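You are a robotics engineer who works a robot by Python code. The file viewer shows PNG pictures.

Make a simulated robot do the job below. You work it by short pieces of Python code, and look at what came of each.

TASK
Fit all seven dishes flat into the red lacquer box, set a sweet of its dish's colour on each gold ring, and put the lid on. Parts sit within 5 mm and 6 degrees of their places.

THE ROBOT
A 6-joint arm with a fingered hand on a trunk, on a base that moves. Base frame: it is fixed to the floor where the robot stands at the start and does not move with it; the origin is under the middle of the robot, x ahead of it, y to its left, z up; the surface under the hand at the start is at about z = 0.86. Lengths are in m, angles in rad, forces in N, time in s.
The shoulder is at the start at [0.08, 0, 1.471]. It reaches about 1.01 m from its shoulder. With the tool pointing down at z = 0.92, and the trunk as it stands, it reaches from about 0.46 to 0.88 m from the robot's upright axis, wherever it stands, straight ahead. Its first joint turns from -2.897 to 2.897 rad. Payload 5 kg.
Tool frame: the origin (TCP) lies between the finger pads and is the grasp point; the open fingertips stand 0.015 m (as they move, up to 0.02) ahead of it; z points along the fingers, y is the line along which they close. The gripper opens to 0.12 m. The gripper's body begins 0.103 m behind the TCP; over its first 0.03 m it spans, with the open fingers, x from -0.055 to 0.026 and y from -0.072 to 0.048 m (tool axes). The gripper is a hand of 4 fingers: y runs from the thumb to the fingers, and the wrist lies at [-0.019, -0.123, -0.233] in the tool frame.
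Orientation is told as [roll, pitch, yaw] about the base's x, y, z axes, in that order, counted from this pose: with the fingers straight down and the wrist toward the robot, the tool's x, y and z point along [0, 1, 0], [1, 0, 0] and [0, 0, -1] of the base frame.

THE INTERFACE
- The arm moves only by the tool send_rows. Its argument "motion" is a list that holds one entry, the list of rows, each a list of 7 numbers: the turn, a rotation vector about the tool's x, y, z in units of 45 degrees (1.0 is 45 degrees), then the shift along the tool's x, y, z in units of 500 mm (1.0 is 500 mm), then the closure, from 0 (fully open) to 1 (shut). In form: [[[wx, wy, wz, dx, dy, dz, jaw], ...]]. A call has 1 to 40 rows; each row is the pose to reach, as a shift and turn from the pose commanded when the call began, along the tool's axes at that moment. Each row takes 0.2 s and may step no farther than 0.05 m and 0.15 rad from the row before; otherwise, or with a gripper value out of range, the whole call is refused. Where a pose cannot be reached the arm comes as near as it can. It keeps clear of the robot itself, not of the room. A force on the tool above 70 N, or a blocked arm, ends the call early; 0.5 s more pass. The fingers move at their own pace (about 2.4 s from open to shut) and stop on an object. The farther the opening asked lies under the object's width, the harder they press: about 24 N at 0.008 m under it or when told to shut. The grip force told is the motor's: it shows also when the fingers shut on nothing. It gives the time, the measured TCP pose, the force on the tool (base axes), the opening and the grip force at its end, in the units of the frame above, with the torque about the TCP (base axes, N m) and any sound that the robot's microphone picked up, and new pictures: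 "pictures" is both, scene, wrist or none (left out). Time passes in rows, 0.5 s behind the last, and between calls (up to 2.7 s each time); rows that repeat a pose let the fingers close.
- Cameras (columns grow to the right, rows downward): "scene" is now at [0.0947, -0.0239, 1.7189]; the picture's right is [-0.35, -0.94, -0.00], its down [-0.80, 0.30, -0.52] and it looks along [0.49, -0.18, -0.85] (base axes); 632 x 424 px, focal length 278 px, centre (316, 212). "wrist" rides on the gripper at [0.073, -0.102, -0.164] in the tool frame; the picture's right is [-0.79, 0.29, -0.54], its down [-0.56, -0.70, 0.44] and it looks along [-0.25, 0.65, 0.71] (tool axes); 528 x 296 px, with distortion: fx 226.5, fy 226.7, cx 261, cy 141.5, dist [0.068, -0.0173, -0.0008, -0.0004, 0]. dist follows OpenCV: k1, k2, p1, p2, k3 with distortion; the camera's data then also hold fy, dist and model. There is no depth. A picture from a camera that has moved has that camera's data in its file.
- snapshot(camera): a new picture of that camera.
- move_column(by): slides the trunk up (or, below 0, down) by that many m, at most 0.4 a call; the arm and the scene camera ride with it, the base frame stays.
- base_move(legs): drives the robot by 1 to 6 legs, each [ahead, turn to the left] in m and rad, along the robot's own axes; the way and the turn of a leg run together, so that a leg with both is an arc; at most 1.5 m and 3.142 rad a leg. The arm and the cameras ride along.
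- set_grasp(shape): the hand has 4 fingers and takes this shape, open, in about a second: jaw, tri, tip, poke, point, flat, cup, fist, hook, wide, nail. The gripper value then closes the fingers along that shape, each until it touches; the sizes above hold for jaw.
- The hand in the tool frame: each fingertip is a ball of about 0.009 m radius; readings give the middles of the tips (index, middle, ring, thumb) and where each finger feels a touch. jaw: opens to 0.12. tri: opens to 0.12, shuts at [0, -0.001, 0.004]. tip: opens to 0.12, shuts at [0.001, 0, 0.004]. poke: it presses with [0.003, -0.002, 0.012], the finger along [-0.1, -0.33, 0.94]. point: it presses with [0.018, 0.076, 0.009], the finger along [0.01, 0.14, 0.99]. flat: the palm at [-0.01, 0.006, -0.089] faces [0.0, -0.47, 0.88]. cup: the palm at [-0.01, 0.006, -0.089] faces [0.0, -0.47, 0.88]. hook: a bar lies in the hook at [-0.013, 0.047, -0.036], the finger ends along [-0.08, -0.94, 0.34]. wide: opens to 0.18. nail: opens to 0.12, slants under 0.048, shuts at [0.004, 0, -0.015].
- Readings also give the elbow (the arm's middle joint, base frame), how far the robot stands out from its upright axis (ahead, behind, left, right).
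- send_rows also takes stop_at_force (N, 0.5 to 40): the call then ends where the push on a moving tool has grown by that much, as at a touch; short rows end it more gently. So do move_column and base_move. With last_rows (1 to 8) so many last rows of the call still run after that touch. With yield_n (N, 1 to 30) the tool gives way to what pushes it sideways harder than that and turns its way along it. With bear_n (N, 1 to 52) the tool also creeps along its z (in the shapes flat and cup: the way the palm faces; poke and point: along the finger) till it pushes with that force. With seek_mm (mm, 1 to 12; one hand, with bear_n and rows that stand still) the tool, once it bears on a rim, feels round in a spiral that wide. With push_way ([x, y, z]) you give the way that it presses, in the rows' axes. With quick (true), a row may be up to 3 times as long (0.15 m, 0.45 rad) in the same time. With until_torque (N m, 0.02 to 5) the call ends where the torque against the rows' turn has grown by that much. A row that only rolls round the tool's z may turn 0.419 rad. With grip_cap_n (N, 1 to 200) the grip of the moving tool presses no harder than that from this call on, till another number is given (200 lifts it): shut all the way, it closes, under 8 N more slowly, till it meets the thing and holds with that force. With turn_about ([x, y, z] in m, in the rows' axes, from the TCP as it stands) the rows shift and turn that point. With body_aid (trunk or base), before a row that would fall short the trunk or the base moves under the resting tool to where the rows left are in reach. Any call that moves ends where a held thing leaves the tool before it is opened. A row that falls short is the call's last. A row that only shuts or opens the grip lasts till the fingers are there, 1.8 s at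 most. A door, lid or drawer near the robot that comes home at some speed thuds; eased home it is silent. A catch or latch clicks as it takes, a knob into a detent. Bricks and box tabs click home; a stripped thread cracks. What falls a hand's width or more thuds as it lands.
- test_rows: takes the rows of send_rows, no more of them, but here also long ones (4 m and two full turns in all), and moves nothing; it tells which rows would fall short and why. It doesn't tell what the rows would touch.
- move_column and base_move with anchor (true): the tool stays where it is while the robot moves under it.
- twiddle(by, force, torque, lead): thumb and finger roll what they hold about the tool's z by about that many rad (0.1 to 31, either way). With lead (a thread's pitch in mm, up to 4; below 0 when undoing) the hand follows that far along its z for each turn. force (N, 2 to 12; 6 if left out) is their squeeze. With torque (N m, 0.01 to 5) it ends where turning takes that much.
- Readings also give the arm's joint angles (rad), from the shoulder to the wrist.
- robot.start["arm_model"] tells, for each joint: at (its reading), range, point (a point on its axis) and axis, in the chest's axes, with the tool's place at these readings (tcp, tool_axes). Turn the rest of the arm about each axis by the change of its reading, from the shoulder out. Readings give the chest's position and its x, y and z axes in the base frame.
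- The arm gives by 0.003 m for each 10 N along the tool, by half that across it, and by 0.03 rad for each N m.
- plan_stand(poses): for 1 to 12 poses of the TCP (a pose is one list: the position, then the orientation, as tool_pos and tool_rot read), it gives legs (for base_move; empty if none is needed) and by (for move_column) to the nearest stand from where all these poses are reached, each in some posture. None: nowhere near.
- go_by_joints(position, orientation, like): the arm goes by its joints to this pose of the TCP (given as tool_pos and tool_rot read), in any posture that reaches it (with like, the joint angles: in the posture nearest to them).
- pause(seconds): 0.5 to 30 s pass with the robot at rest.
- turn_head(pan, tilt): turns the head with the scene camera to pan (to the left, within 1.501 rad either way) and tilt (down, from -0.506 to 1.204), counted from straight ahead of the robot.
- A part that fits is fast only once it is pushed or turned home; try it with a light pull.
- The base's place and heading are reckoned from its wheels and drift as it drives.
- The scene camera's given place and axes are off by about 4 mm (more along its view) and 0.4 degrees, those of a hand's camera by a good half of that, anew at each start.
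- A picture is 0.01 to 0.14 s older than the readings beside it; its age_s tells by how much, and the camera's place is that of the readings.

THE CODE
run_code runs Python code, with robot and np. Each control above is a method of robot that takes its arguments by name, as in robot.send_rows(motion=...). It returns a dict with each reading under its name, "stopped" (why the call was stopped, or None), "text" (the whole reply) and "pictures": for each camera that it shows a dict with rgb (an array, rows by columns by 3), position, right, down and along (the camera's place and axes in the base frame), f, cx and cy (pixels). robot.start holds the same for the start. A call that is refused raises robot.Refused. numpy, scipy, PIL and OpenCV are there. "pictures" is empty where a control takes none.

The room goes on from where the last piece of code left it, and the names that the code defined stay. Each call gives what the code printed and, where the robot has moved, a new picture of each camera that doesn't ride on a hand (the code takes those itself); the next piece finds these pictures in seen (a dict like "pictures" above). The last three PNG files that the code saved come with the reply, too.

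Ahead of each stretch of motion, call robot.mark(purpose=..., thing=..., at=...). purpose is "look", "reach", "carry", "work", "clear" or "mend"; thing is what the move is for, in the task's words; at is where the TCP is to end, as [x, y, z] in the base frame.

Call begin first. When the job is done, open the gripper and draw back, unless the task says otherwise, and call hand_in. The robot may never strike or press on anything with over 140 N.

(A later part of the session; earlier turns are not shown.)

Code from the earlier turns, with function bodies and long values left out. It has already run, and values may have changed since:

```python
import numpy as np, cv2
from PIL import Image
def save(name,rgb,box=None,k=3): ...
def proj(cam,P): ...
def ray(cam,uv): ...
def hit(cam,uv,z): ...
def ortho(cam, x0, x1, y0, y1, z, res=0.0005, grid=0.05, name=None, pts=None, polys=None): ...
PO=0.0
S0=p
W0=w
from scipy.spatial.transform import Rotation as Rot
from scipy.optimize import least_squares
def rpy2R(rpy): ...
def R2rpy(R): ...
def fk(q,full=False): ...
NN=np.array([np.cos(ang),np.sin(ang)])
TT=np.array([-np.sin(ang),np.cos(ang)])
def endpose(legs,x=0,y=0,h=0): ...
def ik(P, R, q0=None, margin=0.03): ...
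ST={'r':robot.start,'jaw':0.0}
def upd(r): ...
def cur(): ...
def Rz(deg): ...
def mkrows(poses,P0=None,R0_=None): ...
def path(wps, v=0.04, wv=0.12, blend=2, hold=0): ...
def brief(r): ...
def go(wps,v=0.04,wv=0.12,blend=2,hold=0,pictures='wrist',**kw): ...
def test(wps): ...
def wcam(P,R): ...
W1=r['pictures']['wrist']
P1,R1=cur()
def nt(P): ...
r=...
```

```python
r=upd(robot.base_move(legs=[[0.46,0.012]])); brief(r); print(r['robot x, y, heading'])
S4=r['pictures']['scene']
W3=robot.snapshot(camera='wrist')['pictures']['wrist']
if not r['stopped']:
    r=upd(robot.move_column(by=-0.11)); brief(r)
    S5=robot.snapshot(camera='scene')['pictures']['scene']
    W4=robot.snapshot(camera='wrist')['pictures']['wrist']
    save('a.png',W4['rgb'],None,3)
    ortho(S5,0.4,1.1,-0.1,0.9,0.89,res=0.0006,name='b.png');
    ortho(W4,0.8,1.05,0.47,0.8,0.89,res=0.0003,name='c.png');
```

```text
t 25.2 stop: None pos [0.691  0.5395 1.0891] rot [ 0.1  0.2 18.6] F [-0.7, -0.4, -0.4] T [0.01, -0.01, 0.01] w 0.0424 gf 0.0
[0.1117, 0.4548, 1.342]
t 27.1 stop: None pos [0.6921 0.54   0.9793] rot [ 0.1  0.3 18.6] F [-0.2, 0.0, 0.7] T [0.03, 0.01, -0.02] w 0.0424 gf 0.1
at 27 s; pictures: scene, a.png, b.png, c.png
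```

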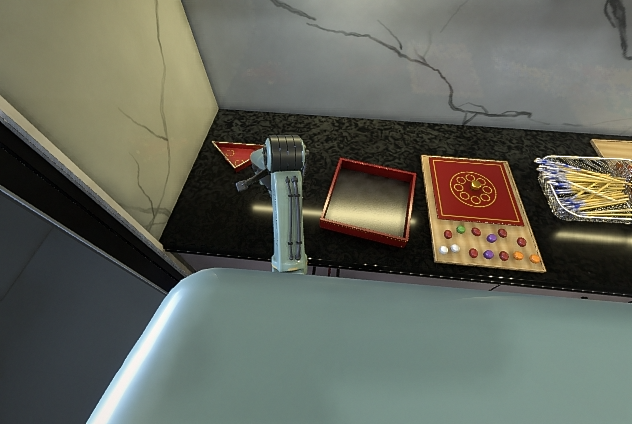

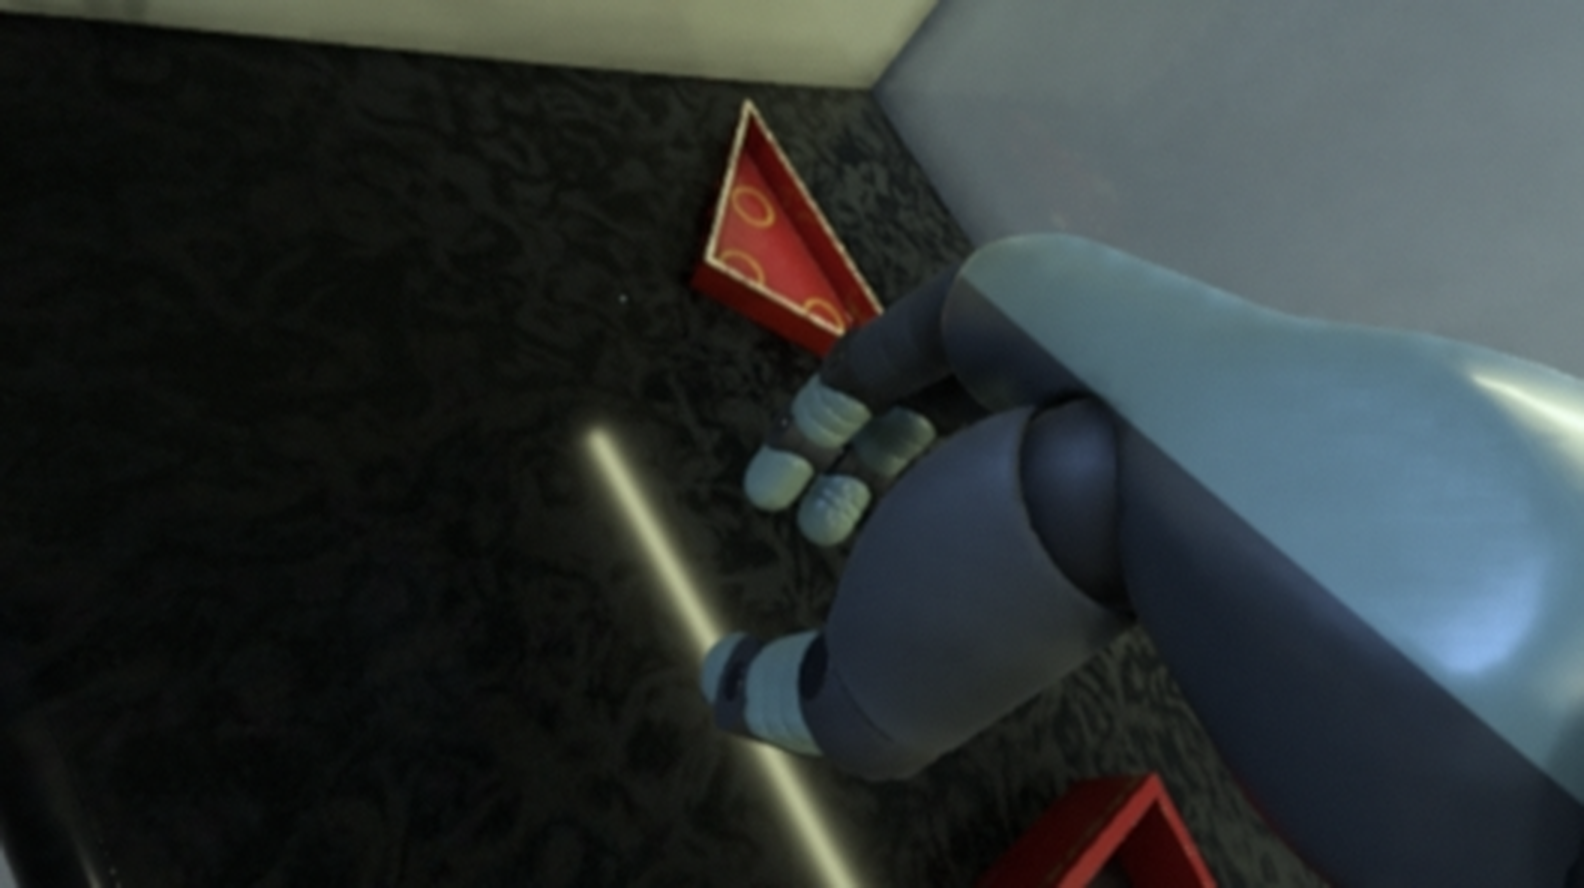

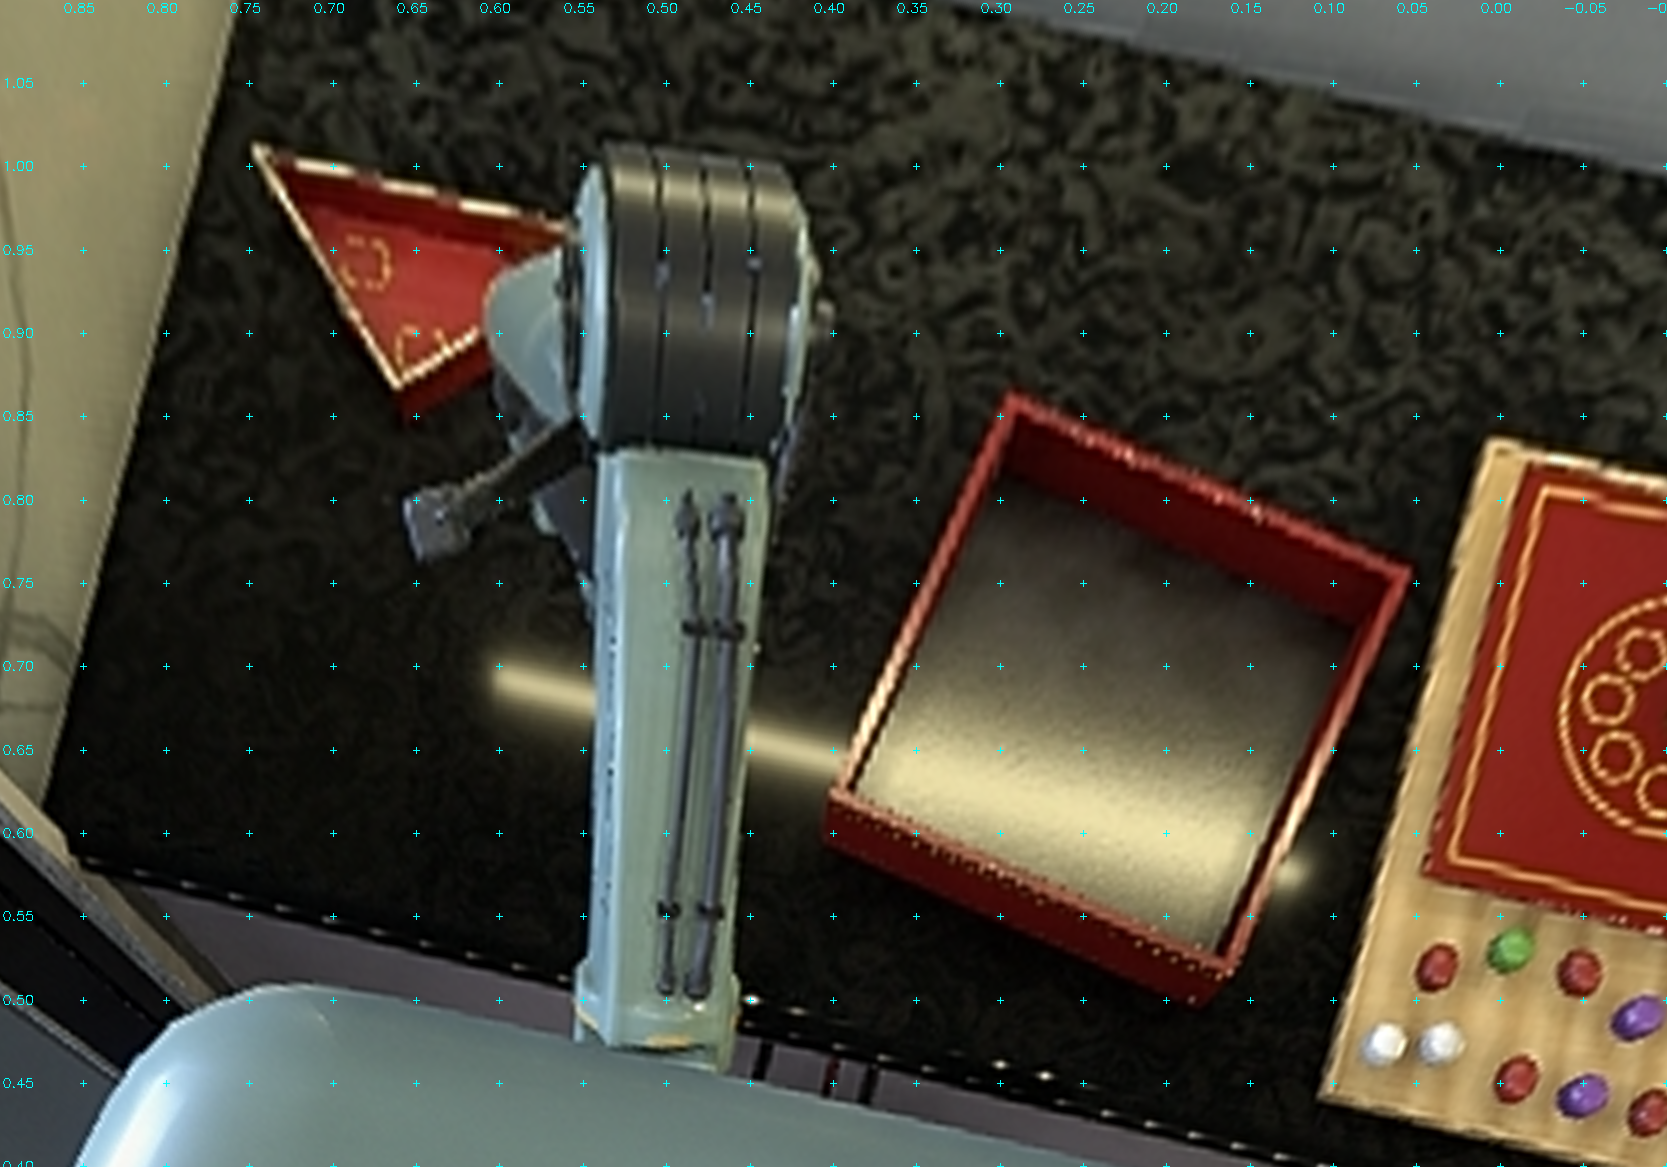

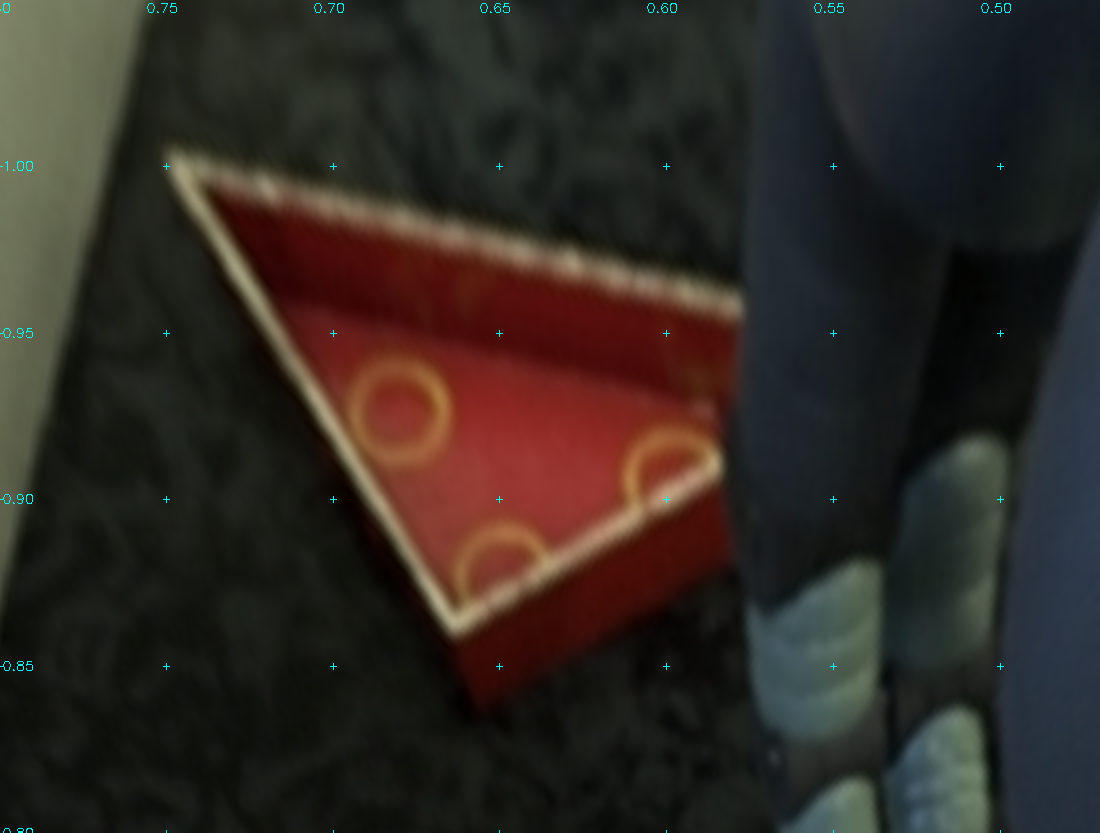

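```python
from scipy.ndimage import map_coordinates, gaussian_filter
s2=np.sqrt(2)
SH={'L':np.array([(0,-2),(2,0),(0,2.)]),'M':np.array([(0,-s2),(s2,0),(0,s2)]),'S':np.array([(0,-1),(1,0),(0,1.)]),
    'Q':np.array([(-1,-1),(1,-1),(1,1),(-1,1.)])*s2/2,'P':np.array([(-1.5,-.5),(.5,-.5),(1.5,.5),(-.5,.5)]),'B':np.array([(-2,-2),(2,-2),(2,2),(-2,2.)])}
def inset(V,d):
    n=len(V); out=[]
    for i in range(n):
        a,b,c=V[i-1],V[i],V[(i+1)%n]
        e1=(b-a)/np.linalg.norm(b-a); e2=(c-b)/np.linalg.norm(c-b)
        n1=np.array([-e1[1],e1[0]]); n2=np.array([-e2[1],e2[0]])
        out.append(b+d*(n1+n2)/(1+n1@n2))
    return np.array(out)
G={'u':0.060,'d':0.0025,'h':0.028}
def Rof(m): return Rot.from_euler('xyz',[m.get('rx',0),m.get('ry',0),m['yaw']]).as_matrix()
def verts(m,dd=0,dz=0):
    V=inset(SH[m['k']]*m.get('u',G['u']),m.get('d',G['d'])+dd)
    return np.c_[V,np.full(len(V),dz)]@Rof(m).T+[m['x'],m['y'],m['z']]
HM=np.zeros((296,528),np.uint8)
cv2.fillPoly(HM,[np.array([(316,86),(335,74),(360,74),(430,100),(528,120),(528,296),(380,296),(375,215),(300,262),(270,258),(234,242),(230,215),(246,203),(246,152),(260,130),(278,108)],np.int32)],1)
def feat(cam,mode):
    im=np.asarray(cam['rgb']).astype(float)
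    if mode=='g': return im[...,1]
    if mode=='gold': return 0.5*(im[...,0]+im[...,1])-0.0*im[...,2]
    if mode=='yel': return 0.5*(im[...,0]+im[...,1])-im[...,2]
    if mode=='min': return np.minimum(im[...,0],im[...,1])
    if mode=='r': return im[...,0]
    if mode=='red': return im[...,0]-im[...,1]
    if mode=='b': return im[...,2]
def masked(cam,uv,mask=True):
    H,W=cam['rgb'].shape[:2]
    ok=(uv[:,0]>3)&(uv[:,0]<W-4)&(uv[:,1]>3)&(uv[:,1]<H-4)
    M=cam.get('mask',HM if 'dist' in cam else None)
    if M is not None and mask:
        ok&=M[np.clip(uv[:,1].round().astype(int),0,H-1),np.clip(uv[:,0].round().astype(int),0,W-1)]==0
    return ok
def samples(V,edges=None,n=24,e0=0.07):
    out=[];tn=[];ei=[]
    for i in (range(len(V)) if edges is None else edges):
        a,b=V[i],V[(i+1)%len(V)]
        s=np.linspace(e0,1-e0,n)[:,None]; out.append(a+(b-a)*s); tn.append(np.tile((b-a)/np.linalg.norm(b-a),(n,1))); ei+= [i]*n
    return np.vstack(out),np.vstack(tn),np.array(ei)
def search(cam,F,X,Tn,rng,kind,wid=0.003,thr=6):
    uv=proj(cam,X); t=proj(cam,X+Tn*1e-3)-uv; t/=np.linalg.norm(t,axis=1)[:,None]+1e-12
    nrm=np.c_[t[:,1],-t[:,0]]   # points to the left of the tangent seen from above (inward)
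    N3=np.cross([0,0,1],Tn); dpx=((proj(cam,X+N3*1e-3)-uv)*nrm).sum(1)
    nrm*=np.sign(dpx+1e-12)[:,None]; ppm=np.abs(dpx)*1000
    s=np.arange(-rng,rng+.01,0.1)
    def prof(off):
        acc=0
        for a in (-1,0,1):
            q=uv[:,None,:]+nrm[:,None,:]*(s[None,:,None]+off[:,None,None])+a*t[:,None,:]
            acc=acc+map_coordinates(F,[q[...,1]-PO,q[...,0]-PO],order=3,prefilter=False,mode='nearest')
        return acc/3
    z=np.zeros(len(uv))
    if kind=='ridge':
        w=np.maximum(wid*ppm*0.5+0.9,1.4); c=prof(z); sc=c-0.5*(prof(w)+prof(-w))
    else:
        sc=(prof(z+0.7)-prof(z-0.7))*(1 if kind=='up' else -1)
    k=sc.argmax(1); pk=sc.max(1)
    ok=masked(cam,uv)&(pk>thr)&(k>0)&(k<len(s)-1)
    return uv+nrm*s[k][:,None],nrm,ok,ppm
from scipy.ndimage import spline_filter
def fit(m,cams,free=('x','y','yaw'),mode='g',rngs=(6,4,2.5,2),lines=None,show=True,prior=None,thr=6):
    # lines: list of dict(dd,dz,kind,mode,edges)
    m=dict(m)
    for k in free: m.setdefault(k,G.get(k,0.0))
    lines=lines or [dict(dd=0,dz=0,kind='ridge',mode=mode,edges=None)]
    Fs={}; m0=dict(m)
    def gv(mm,L): return verts(mm,L.get('dd',0)+(mm.get('w',0) if L.get('w') else 0),L.get('dz',0)-(mm.get('h',G['h']) if L.get('bot') else 0))
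    for rng in rngs:
        obs=[]
        for ci,c in enumerate(cams):
            for L in lines:
                if L.get('cam',ci)!=ci: continue
                key=(ci,L['mode'])
                if key not in Fs: Fs[key]=spline_filter(feat(c,L['mode']),3)
                X,Tn,ei=samples(gv(m,L),L.get('edges'))
                q,nrm,ok,ppm=search(c,Fs[key],X,Tn,rng,L['kind'],L.get('wid',0.003),thr)
                obs.append((c,L,q,nrm,ok,ei))
        def f(x):
            mm=dict(m); mm.update(zip(free,x)); res=[]
            for c,L,q,nrm,ok,ei in obs:
                X,_,_=samples(gv(mm,L),L.get('edges')); res.append((((proj(c,X)-q)*nrm).sum(1))[ok])
            pr=[(mm[k]-m0[k])/sg*0.3 for k,sg in (prior or {}).items()]
            return np.r_[np.concatenate(res),pr]
        s=least_squares(f,[m[k] for k in free],loss='cauchy',f_scale=max(0.3,rng/6),x_scale=[0.01 if k in('yaw','rx','ry') else 0.001 for k in free])
        m.update(zip(free,map(float,s.x)))
    m['_obs']=obs
    if show:
        cnt=[[int((ok&(ei==e)).sum()) for e in np.unique(ei)] for c,L,q,nrm,ok,ei in obs]
        print(m['k'],{k:(round(np.degrees(m[k]),2) if k in('yaw','rx','ry') else round(m[k],4)) for k in free},'mad px %.2f'%np.median(np.abs(s.fun)),cnt)
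    return m
def overlay(cam,ms,name,box=None,k=3,extra=None):
    im=Image.fromarray(np.asarray(cam['rgb']).astype(np.uint8))
    box=box or (0,0,im.width,im.height); im=im.crop(box); im=np.array(im.resize((im.width*k,im.height*k),Image.BICUBIC))
    def tp(uv): return np.round(((uv-PO+.5-np.array(box[:2]))*k-.5)*16).astype(np.int32)
    for m in ms:
        V=verts(m) if isinstance(m,dict) else np.asarray(m)
        X,_,_=samples(V,None,14,0.0); uv=proj(cam,X)
        for q in tp(uv[uv[:,0]>-500]): cv2.circle(im,tuple(map(int,q)),20,(0,255,255),-1,cv2.LINE_AA,4)
    if extra is not None:
        for q in tp(proj(cam,np.array(extra))): cv2.circle(im,tuple(map(int,q)),48,(255,0,255),1,cv2.LINE_AA,4)
    Image.fromarray(im).save(name)
RL=dict(k='L',x=0.98,y=0.633,z=0.89,yaw=np.radians(164.5))
a=fit(RL,[W4],('x','y','yaw','u'))
b=fit(RL,[W3],('x','y','yaw','u'))
RL=fit(a,[W3,W4],('x','y','z','yaw','u'))
overlay(W4,[RL],'a.png',(200,20,340,140),8); overlay(W3,[RL],'b.png',(180,60,320,180),8)
```

```text
L {'x': 0.9752, 'y': 0.6362, 'yaw': np.float64(166.12), 'u': 0.0599} mad px 0.02 [[24, 13, 18]]
L {'x': 0.9726, 'y': 0.6379, 'yaw': np.float64(166.18), 'u': 0.0598} mad px 0.01 [[24, 16, 18]]
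L {'x': 0.9659, 'y': 0.6354, 'z': 0.8959, 'yaw': np.float64(166.11), 'u': 0.0585} mad px 0.13 [[24, 15, 18], [24, 13, 18]]
at 27 s; pictures: a.png, b.png
```

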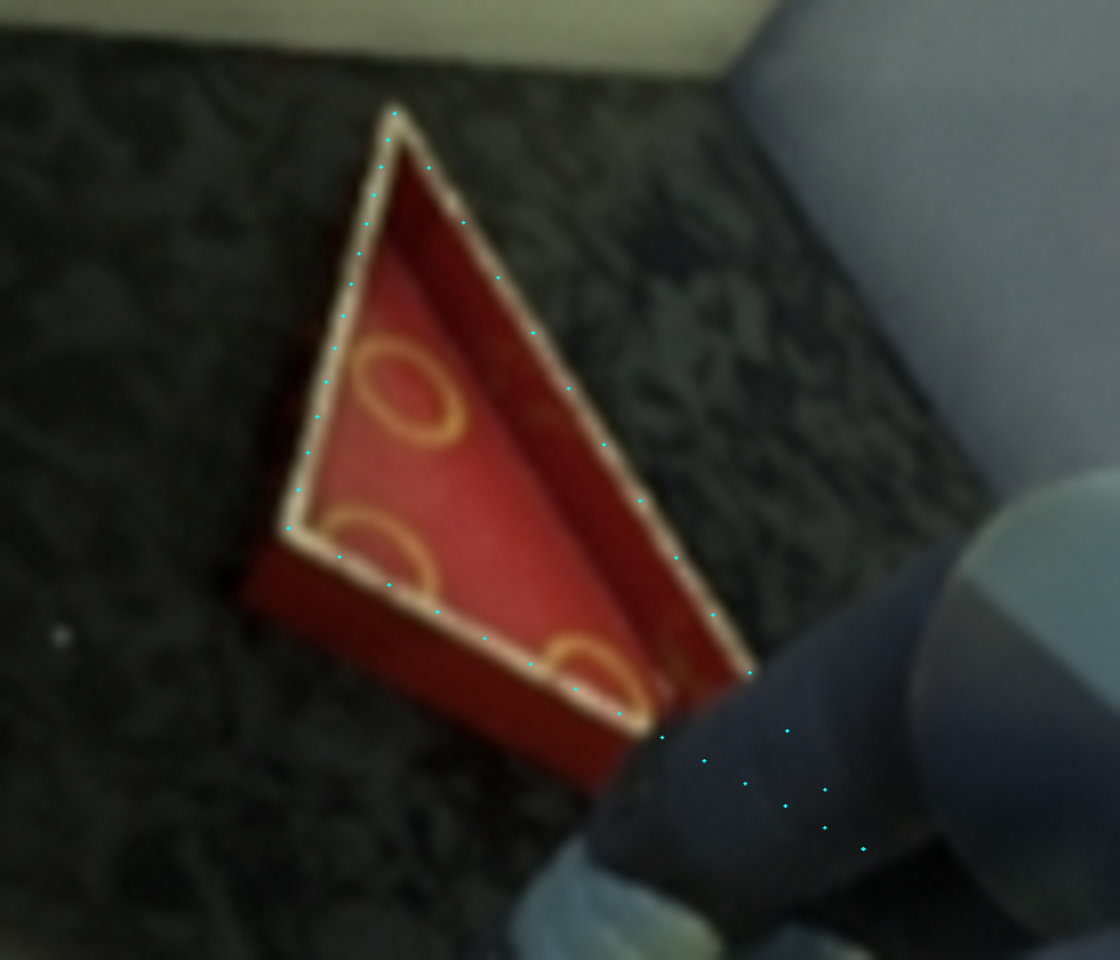

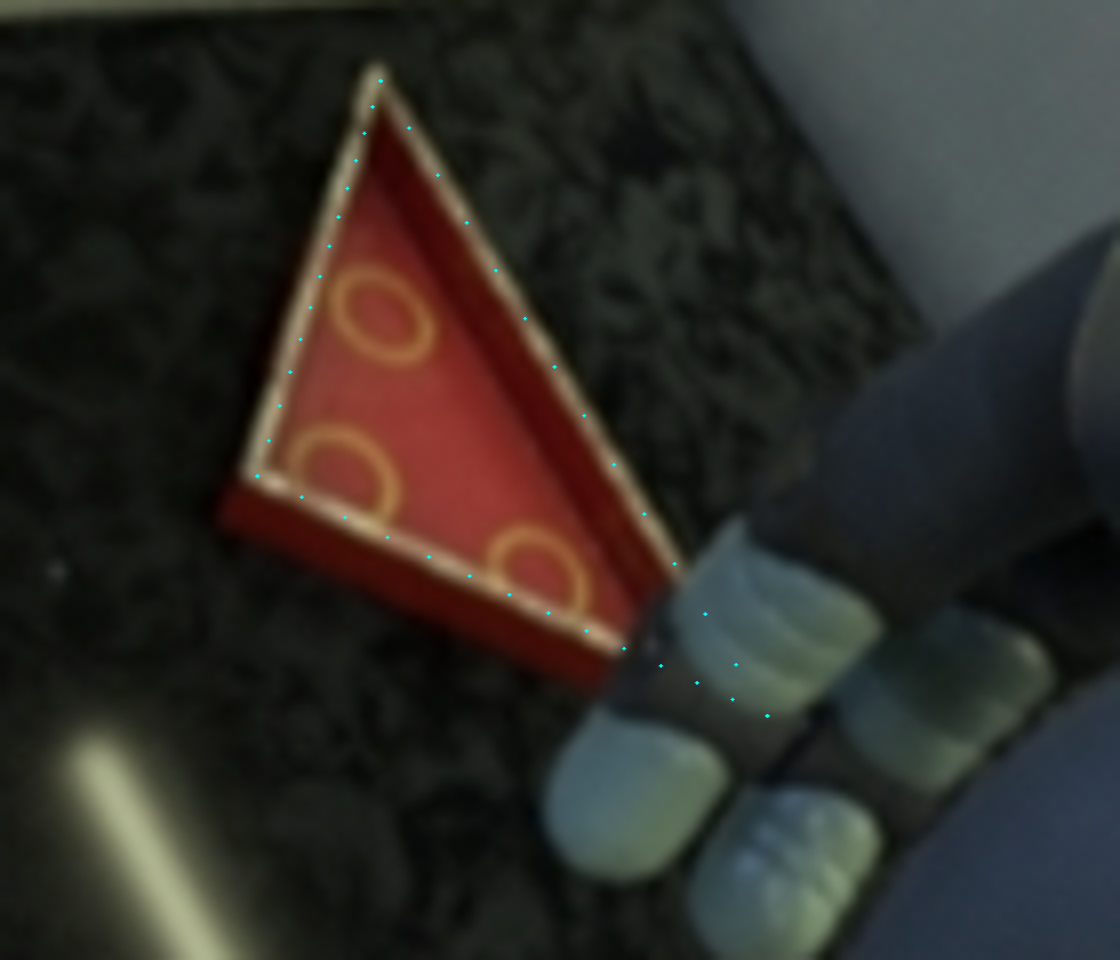

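```python
def grasp(m,e,s,ti,dz):
    V=verts(m); a,b=V[e],V[(e+1)%len(V)]; t=(b-a)/np.linalg.norm(b-a)
    out=np.array([t[1],-t[0]]); y=out if ti else -out
    P=a+(b-a)*s; P[2]=m['z']+dz
    return P,np.degrees(np.arctan2(y[1],y[0]))
def chest():
    r=ST['r']; return np.array(r['chest position']),np.array(r['chest axes']).T
def check(P,R,dch=(0,0,0),q0=None):
    c,A=chest(); c=c+np.array(dch)
    q,e=ik(A.T@(np.array(P)-c),A.T@R,q0)
    el=A@fk(q,True)[2][3]+c; wr=A@fk(q,True)[2][5]+c
    print('ik err %.4f'%e,'q',np.round(q,2),'elbow n,t,z',np.round([*nt(el),el[2]],3),'wrist n,t',np.round(nt(wr),3))
    return q
RL['z']=0.892; RL=fit(RL,[W3,W4],('x','y','yaw','u'))
print(verts(RL))
Pg,yg=grasp(RL,1,0.34,False,-0.007); print(Pg,yg)
check(Pg,Rz(yg))
robot.mark(purpose='reach',thing='red dish at the left',at=list(map(float,Pg)))
r=go([(Pg+[-0.03,-0.02,0.065],Rz(yg),0.76),(Pg+[0,0,0.042],Rz(yg),0.76,0.02)],hold=1)
W5=r['pictures']['wrist']; print(r['fingertips'])
a=fit(RL,[W5],('x','y','yaw','u'))
b=fit(a,[W3,W4,W5],('x','y','z','yaw','u'))
P,R=cur(); overlay(W5,[a],'a.png',extra=[P+R@np.array(t) for t in r['fingertips']])
```

```text
L {'x': 0.9709, 'y': 0.636, 'yaw': np.float64(166.13), 'u': 0.059} mad px 0.25 [[24, 15, 18], [24, 13, 18]]
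[[0.99531126 0.74542118 0.892     ]
 [0.85968046 0.66349415 0.892     ]
 [0.94160749 0.52786335 0.892     ]]
[0.88753565 0.61737968 0.885     ] 31.133842252878438
ik err 0.0000 q [ 1.33  0.8   0.    0.92  0.34 -1.17 -0.58] elbow n,t,z [0.314 0.624 1.106] wrist n,t [0.646 0.706]
t 29.2 stop: None pos [0.8885 0.6183 0.9278] rot [ 0.   0.  31.3] F [-0.6, -0.3, -0.8] T [-0.02, 0.0, -0.02] w 0.0318 gf 0.0
   | joints allow a turn about the tool's z of: [1.745, -0.524]
[[0.0117, 0.0232, 0.004], [-0.0104, 0.0243, 0.0038], [-0.0332, -0.0081, -0.0661], [-0.0005, -0.0249, 0.0024]]
L {'x': 0.9737, 'y': 0.6367, 'yaw': np.float64(166.21), 'u': 0.0592} mad px 0.02 [[24, 8, 6]]
L {'x': 0.9769, 'y': 0.6368, 'z': 0.8887, 'yaw': np.float64(166.16), 'u': 0.0601} mad px 0.12 [[24, 15, 18], [24, 13, 18], [24, 8, 6]]
at 29 s; pictures: scene, a.png
```

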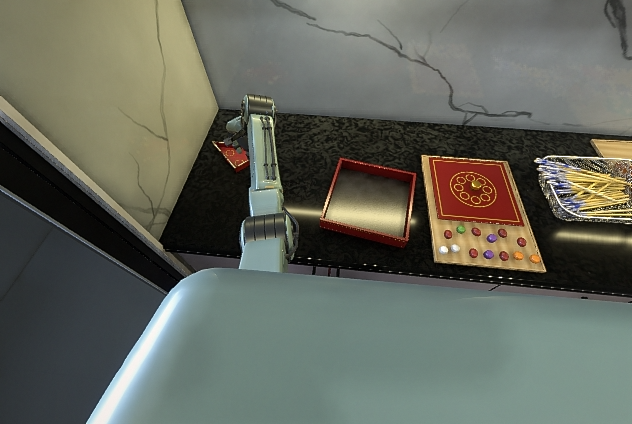

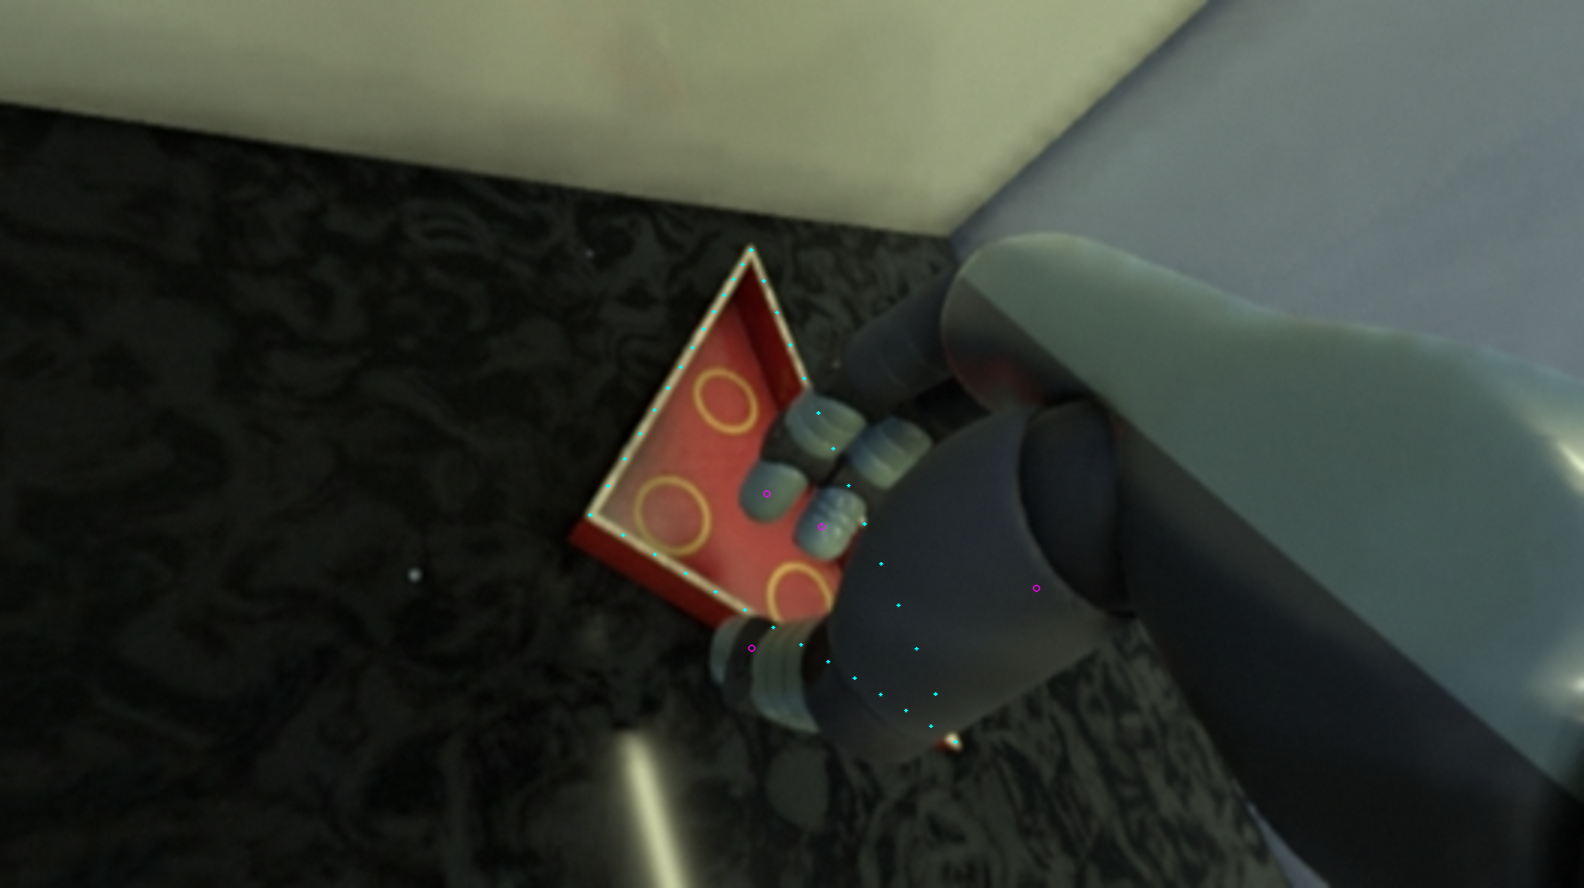

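```python
RL=dict(b); RL['u']=0.060
hh=fit(RL,[W5],('x','y','yaw','h'),lines=[dict(kind='ridge',mode='g'),dict(kind='up',mode='red',dd=-0.0015,bot=True,edges=[1])])
RL=fit(RL,[W5],('x','y','yaw'))
Pg,yg=grasp(RL,1,0.34,False,-0.007); print(Pg,yg)
r=go([(Pg,Rz(yg),0.80)],v=0.012,blend=1,stop_at_force=5,pictures=None)
if not r['stopped']:
    P,R=cur()
    r=upd(robot.send_rows(motion=[[[0,0,0,0,0,0,1.0]]*3],pictures='wrist')); ST['jaw']=1.0; print(r['text'])
    W6=r['pictures']['wrist']
    a=fit(RL,[W6],('x','y','yaw')); a=fit(a,[W6],('x','y','z','yaw','rx','ry'))
    overlay(W6,[a],'a.png')
```

```text
L {'x': 0.9769, 'y': 0.6369, 'yaw': np.float64(166.17), 'h': 0.0214} mad px 0.09 [[24, 8, 6], [9]]
L {'x': 0.9769, 'y': 0.6369, 'yaw': np.float64(166.21)} mad px 0.05 [[24, 8, 6]]
[0.89220931 0.61782306 0.88171712] 31.20672071684412
t 31.6 stop: None pos [0.891  0.6179 0.8811] rot [ 0.  -0.1 31.3] F [0.2, 0.3, -0.5] T [-0.01, 0.03, -0.02] w 0.0256 gf 0.0
   | joints allow a turn about the tool's z of: [1.571, -0.349]
t: 33.8
tool_pos: [0.8918, 0.6185, 0.8812]
tool_rot: [-0.003, -0.005, 0.544]
wrist_force: [1.1, 0.1, -0.4]
mean force: [0.02, 0.28, 0.22]
ft_torque: [-0.02, -0.02, -0.06]
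grip_width: 0.0075
grip_force: 23.9
shape: tri
fingertips: [[0.0113, 0.0106, 0.0026], [-0.0116, 0.0025, 0.001], [-0.0328, -0.0052, -0.0771], [0.0023, -0.0106, 0.0009]]
touch: [[0.0128, 0.0058, 0.0029], [-0.0078, -0.0022, 0.0024], -, [-0.0011, -0.0033, 0.0013]]
joint angles: [1.335, 0.812, 0.0, 0.89, 0.346, -1.147, -0.59]
elbow: [0.4515, 0.5344, 1.1103]
joints allow a turn about the tool's z of: [1.571, -0.349]
trunk travel left (down, up): [-0.64, 0.2]
robot x, y, heading: [0.1117, 0.4546, 1.342]
stands out: [0.387, 0.296, 0.338, 0.79]
chest position: [0.1138, 0.4545, 1.3611]
chest axes: [[0.2265, 0.974, -0.0001], [-0.974, 0.2265, 0.0004], [0.0004, 0.0, 1.0]]
head pan, tilt: [-1.482, 1.0]
L {'x': 0.9736, 'y': 0.6368, 'yaw': np.float64(166.08)} mad px 0.00 [[1, 1, 1]]
L {'x': 0.7806, 'y': 0.6216, 'z': 0.9516, 'yaw': np.float64(159.15), 'rx': np.float64(61.96), 'ry': np.float64(-72.53)} mad px 0.98 [[0, 6, 0]]
at 34 s; pictures: scene, a.png
```

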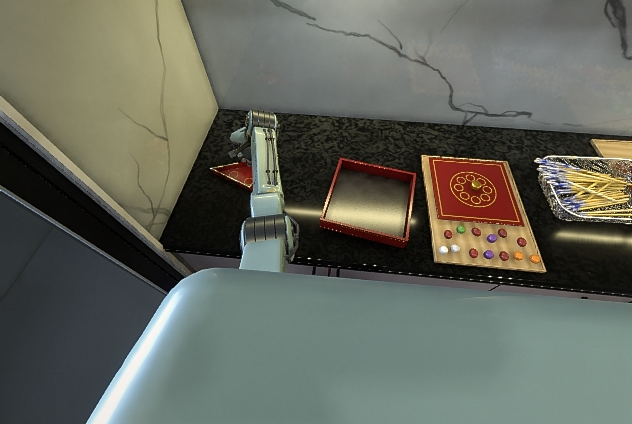

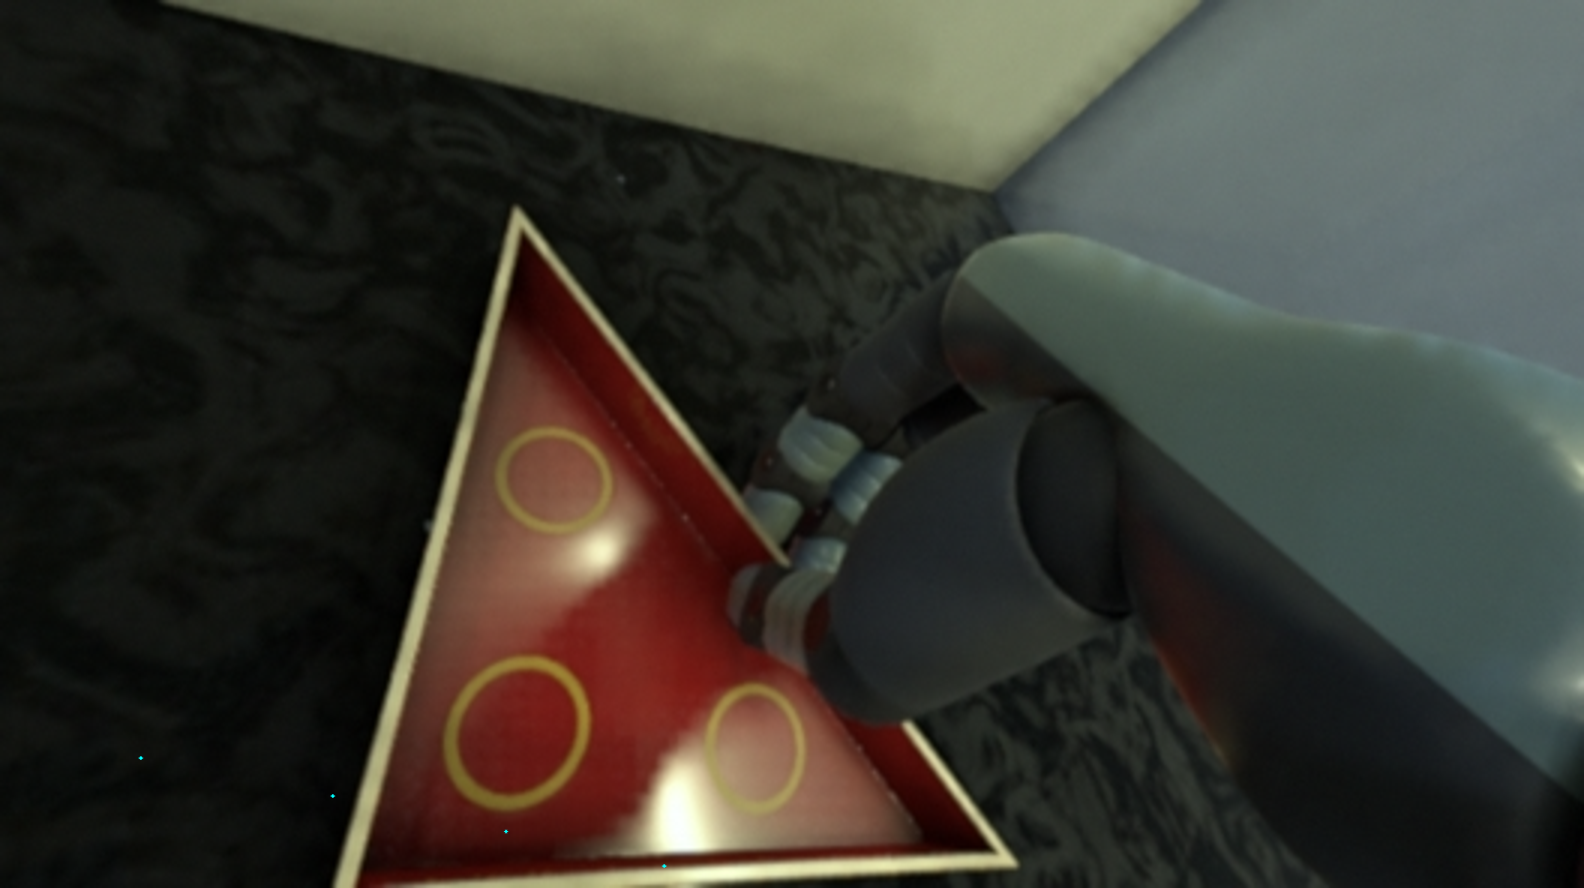

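```python
A_=hit(W6,(517/3-.33,212/3-.33),0.889); B_=hit(W6,(1008/3-.33,860/3-.33),0.889); print(A_,B_,np.linalg.norm(A_-B_))
mid=(A_+B_)/2; d=(A_-B_); yaw=np.arctan2(d[1],d[0])+np.pi/2
m=dict(k='L',x=mid[0],y=mid[1],z=0.889,yaw=yaw,u=0.06)
a=fit(m,[W6],('x','y','yaw'),rngs=(10,6,4,3)); b=fit(a,[W6],('x','y','z','yaw','rx','ry'))
overlay(W6,[b],'a.png')
S6=seen['scene']
ortho(S6,0.6,1.1,0.4,0.9,0.889,res=0.0006,name='b.png',polys=[verts(RL),verts(b)]);
```

```text
[0.87244452 0.74329511 0.889     ] [0.9030132  0.51746433 0.889     ] 0.22789029024992252
L {'x': 0.8905, 'y': 0.6302, 'yaw': np.float64(187.97)} mad px 0.10 [[24, 16, 13]]
L {'x': 0.8905, 'y': 0.6302, 'z': 0.8885, 'yaw': np.float64(187.88), 'rx': np.float64(-0.03), 'ry': np.float64(-1.01)} mad px 0.09 [[24, 16, 13]]
at 34 s; pictures: a.png, b.png
```

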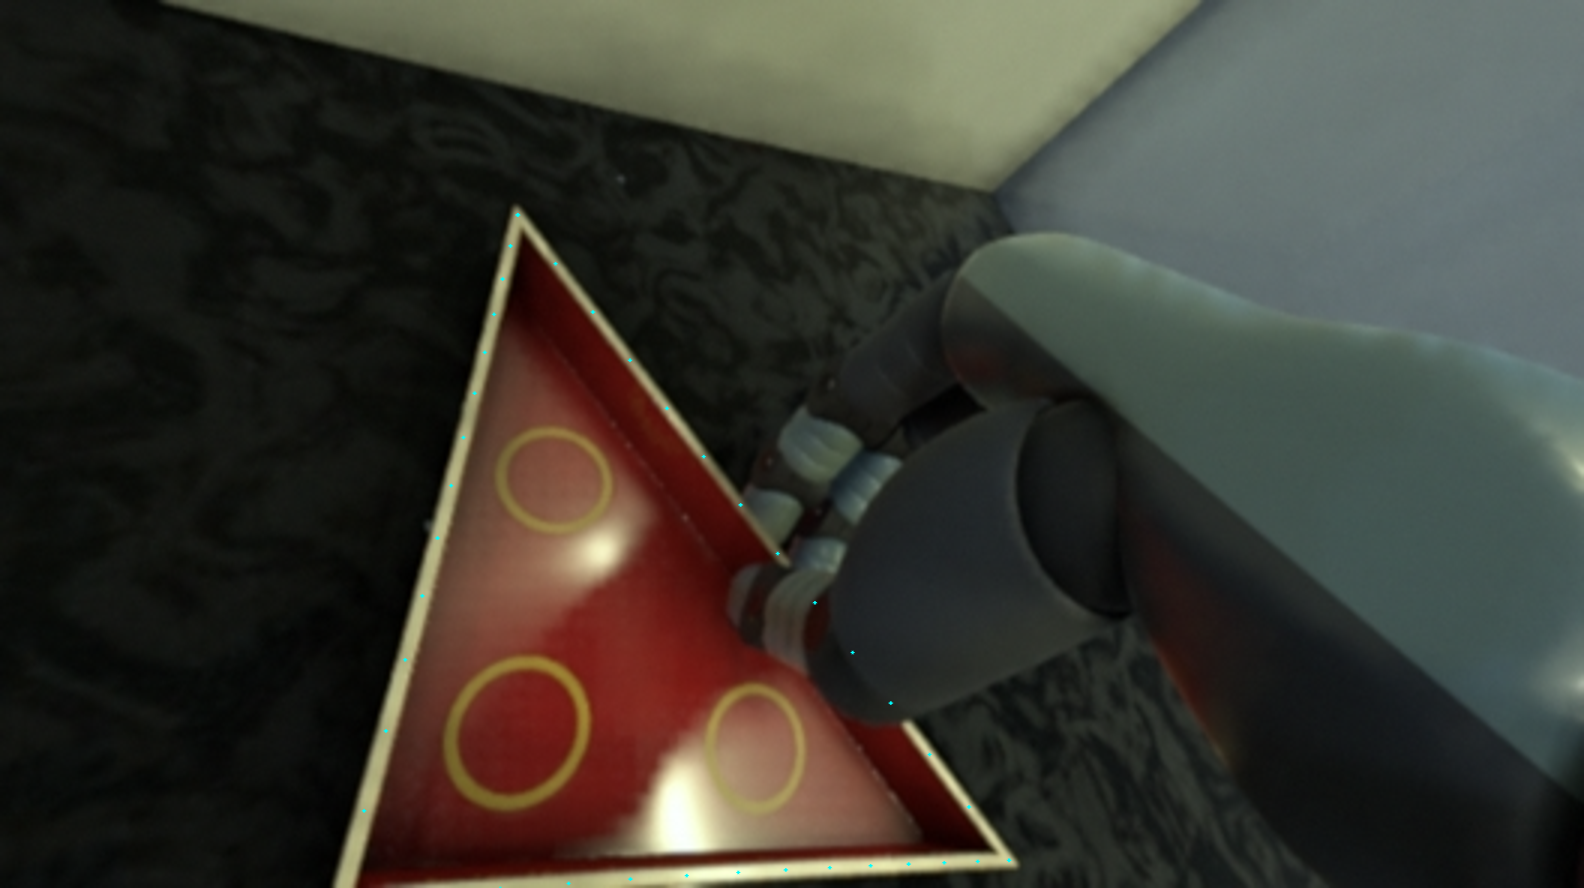

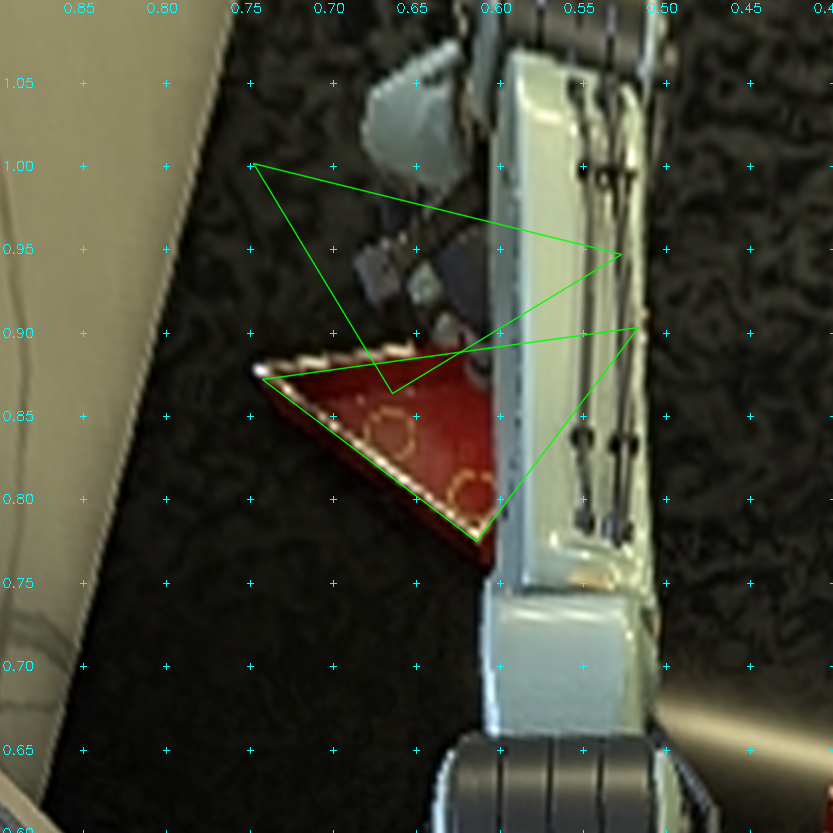

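```python
RL=dict(a); RL['z']=0.889
Pg,yg=grasp(RL,1,0.34,False,-0.007); print(Pg,yg); check(Pg,Rz(yg))
robot.mark(purpose='mend',thing='red dish at the left',at=list(map(float,Pg)))
P,R=cur()
r=upd(robot.send_rows(motion=[[[0,0,0,0,0,0,0.76]]])); ST['jaw']=0.76
r=go([(P+[0,0,0.034],R,0.76,0.025),(Pg+[0,0,0.036],Rz(yg),0.76)],hold=1)
W7=r['pictures']['wrist']
a=fit(RL,[W7],('x','y','yaw'),rngs=(10,6,4,3)); overlay(W7,[a],'a.png')
```

```text
[0.81889187 0.58101098 0.882     ] 52.97113589585661
ik err 0.0000 q [ 1.44  0.7   0.    1.1   0.54 -1.45 -0.99] elbow n,t,z [0.294 0.588 1.075] wrist n,t [0.63  0.635]
t 38.0 stop: None pos [0.8173 0.5807 0.9173] rot [-0.1  0.  52.4] F [-0.1, 0.9, -0.3] T [0.03, -0.01, 0.02] w 0.0303 gf 0.1
   | joints allow a turn about the tool's z of: [2.618, -0.698]
L {'x': 0.8882, 'y': 0.6305, 'yaw': np.float64(189.67)} mad px 0.09 [[24, 8, 7]]
at 38 s; pictures: scene, a.png
```

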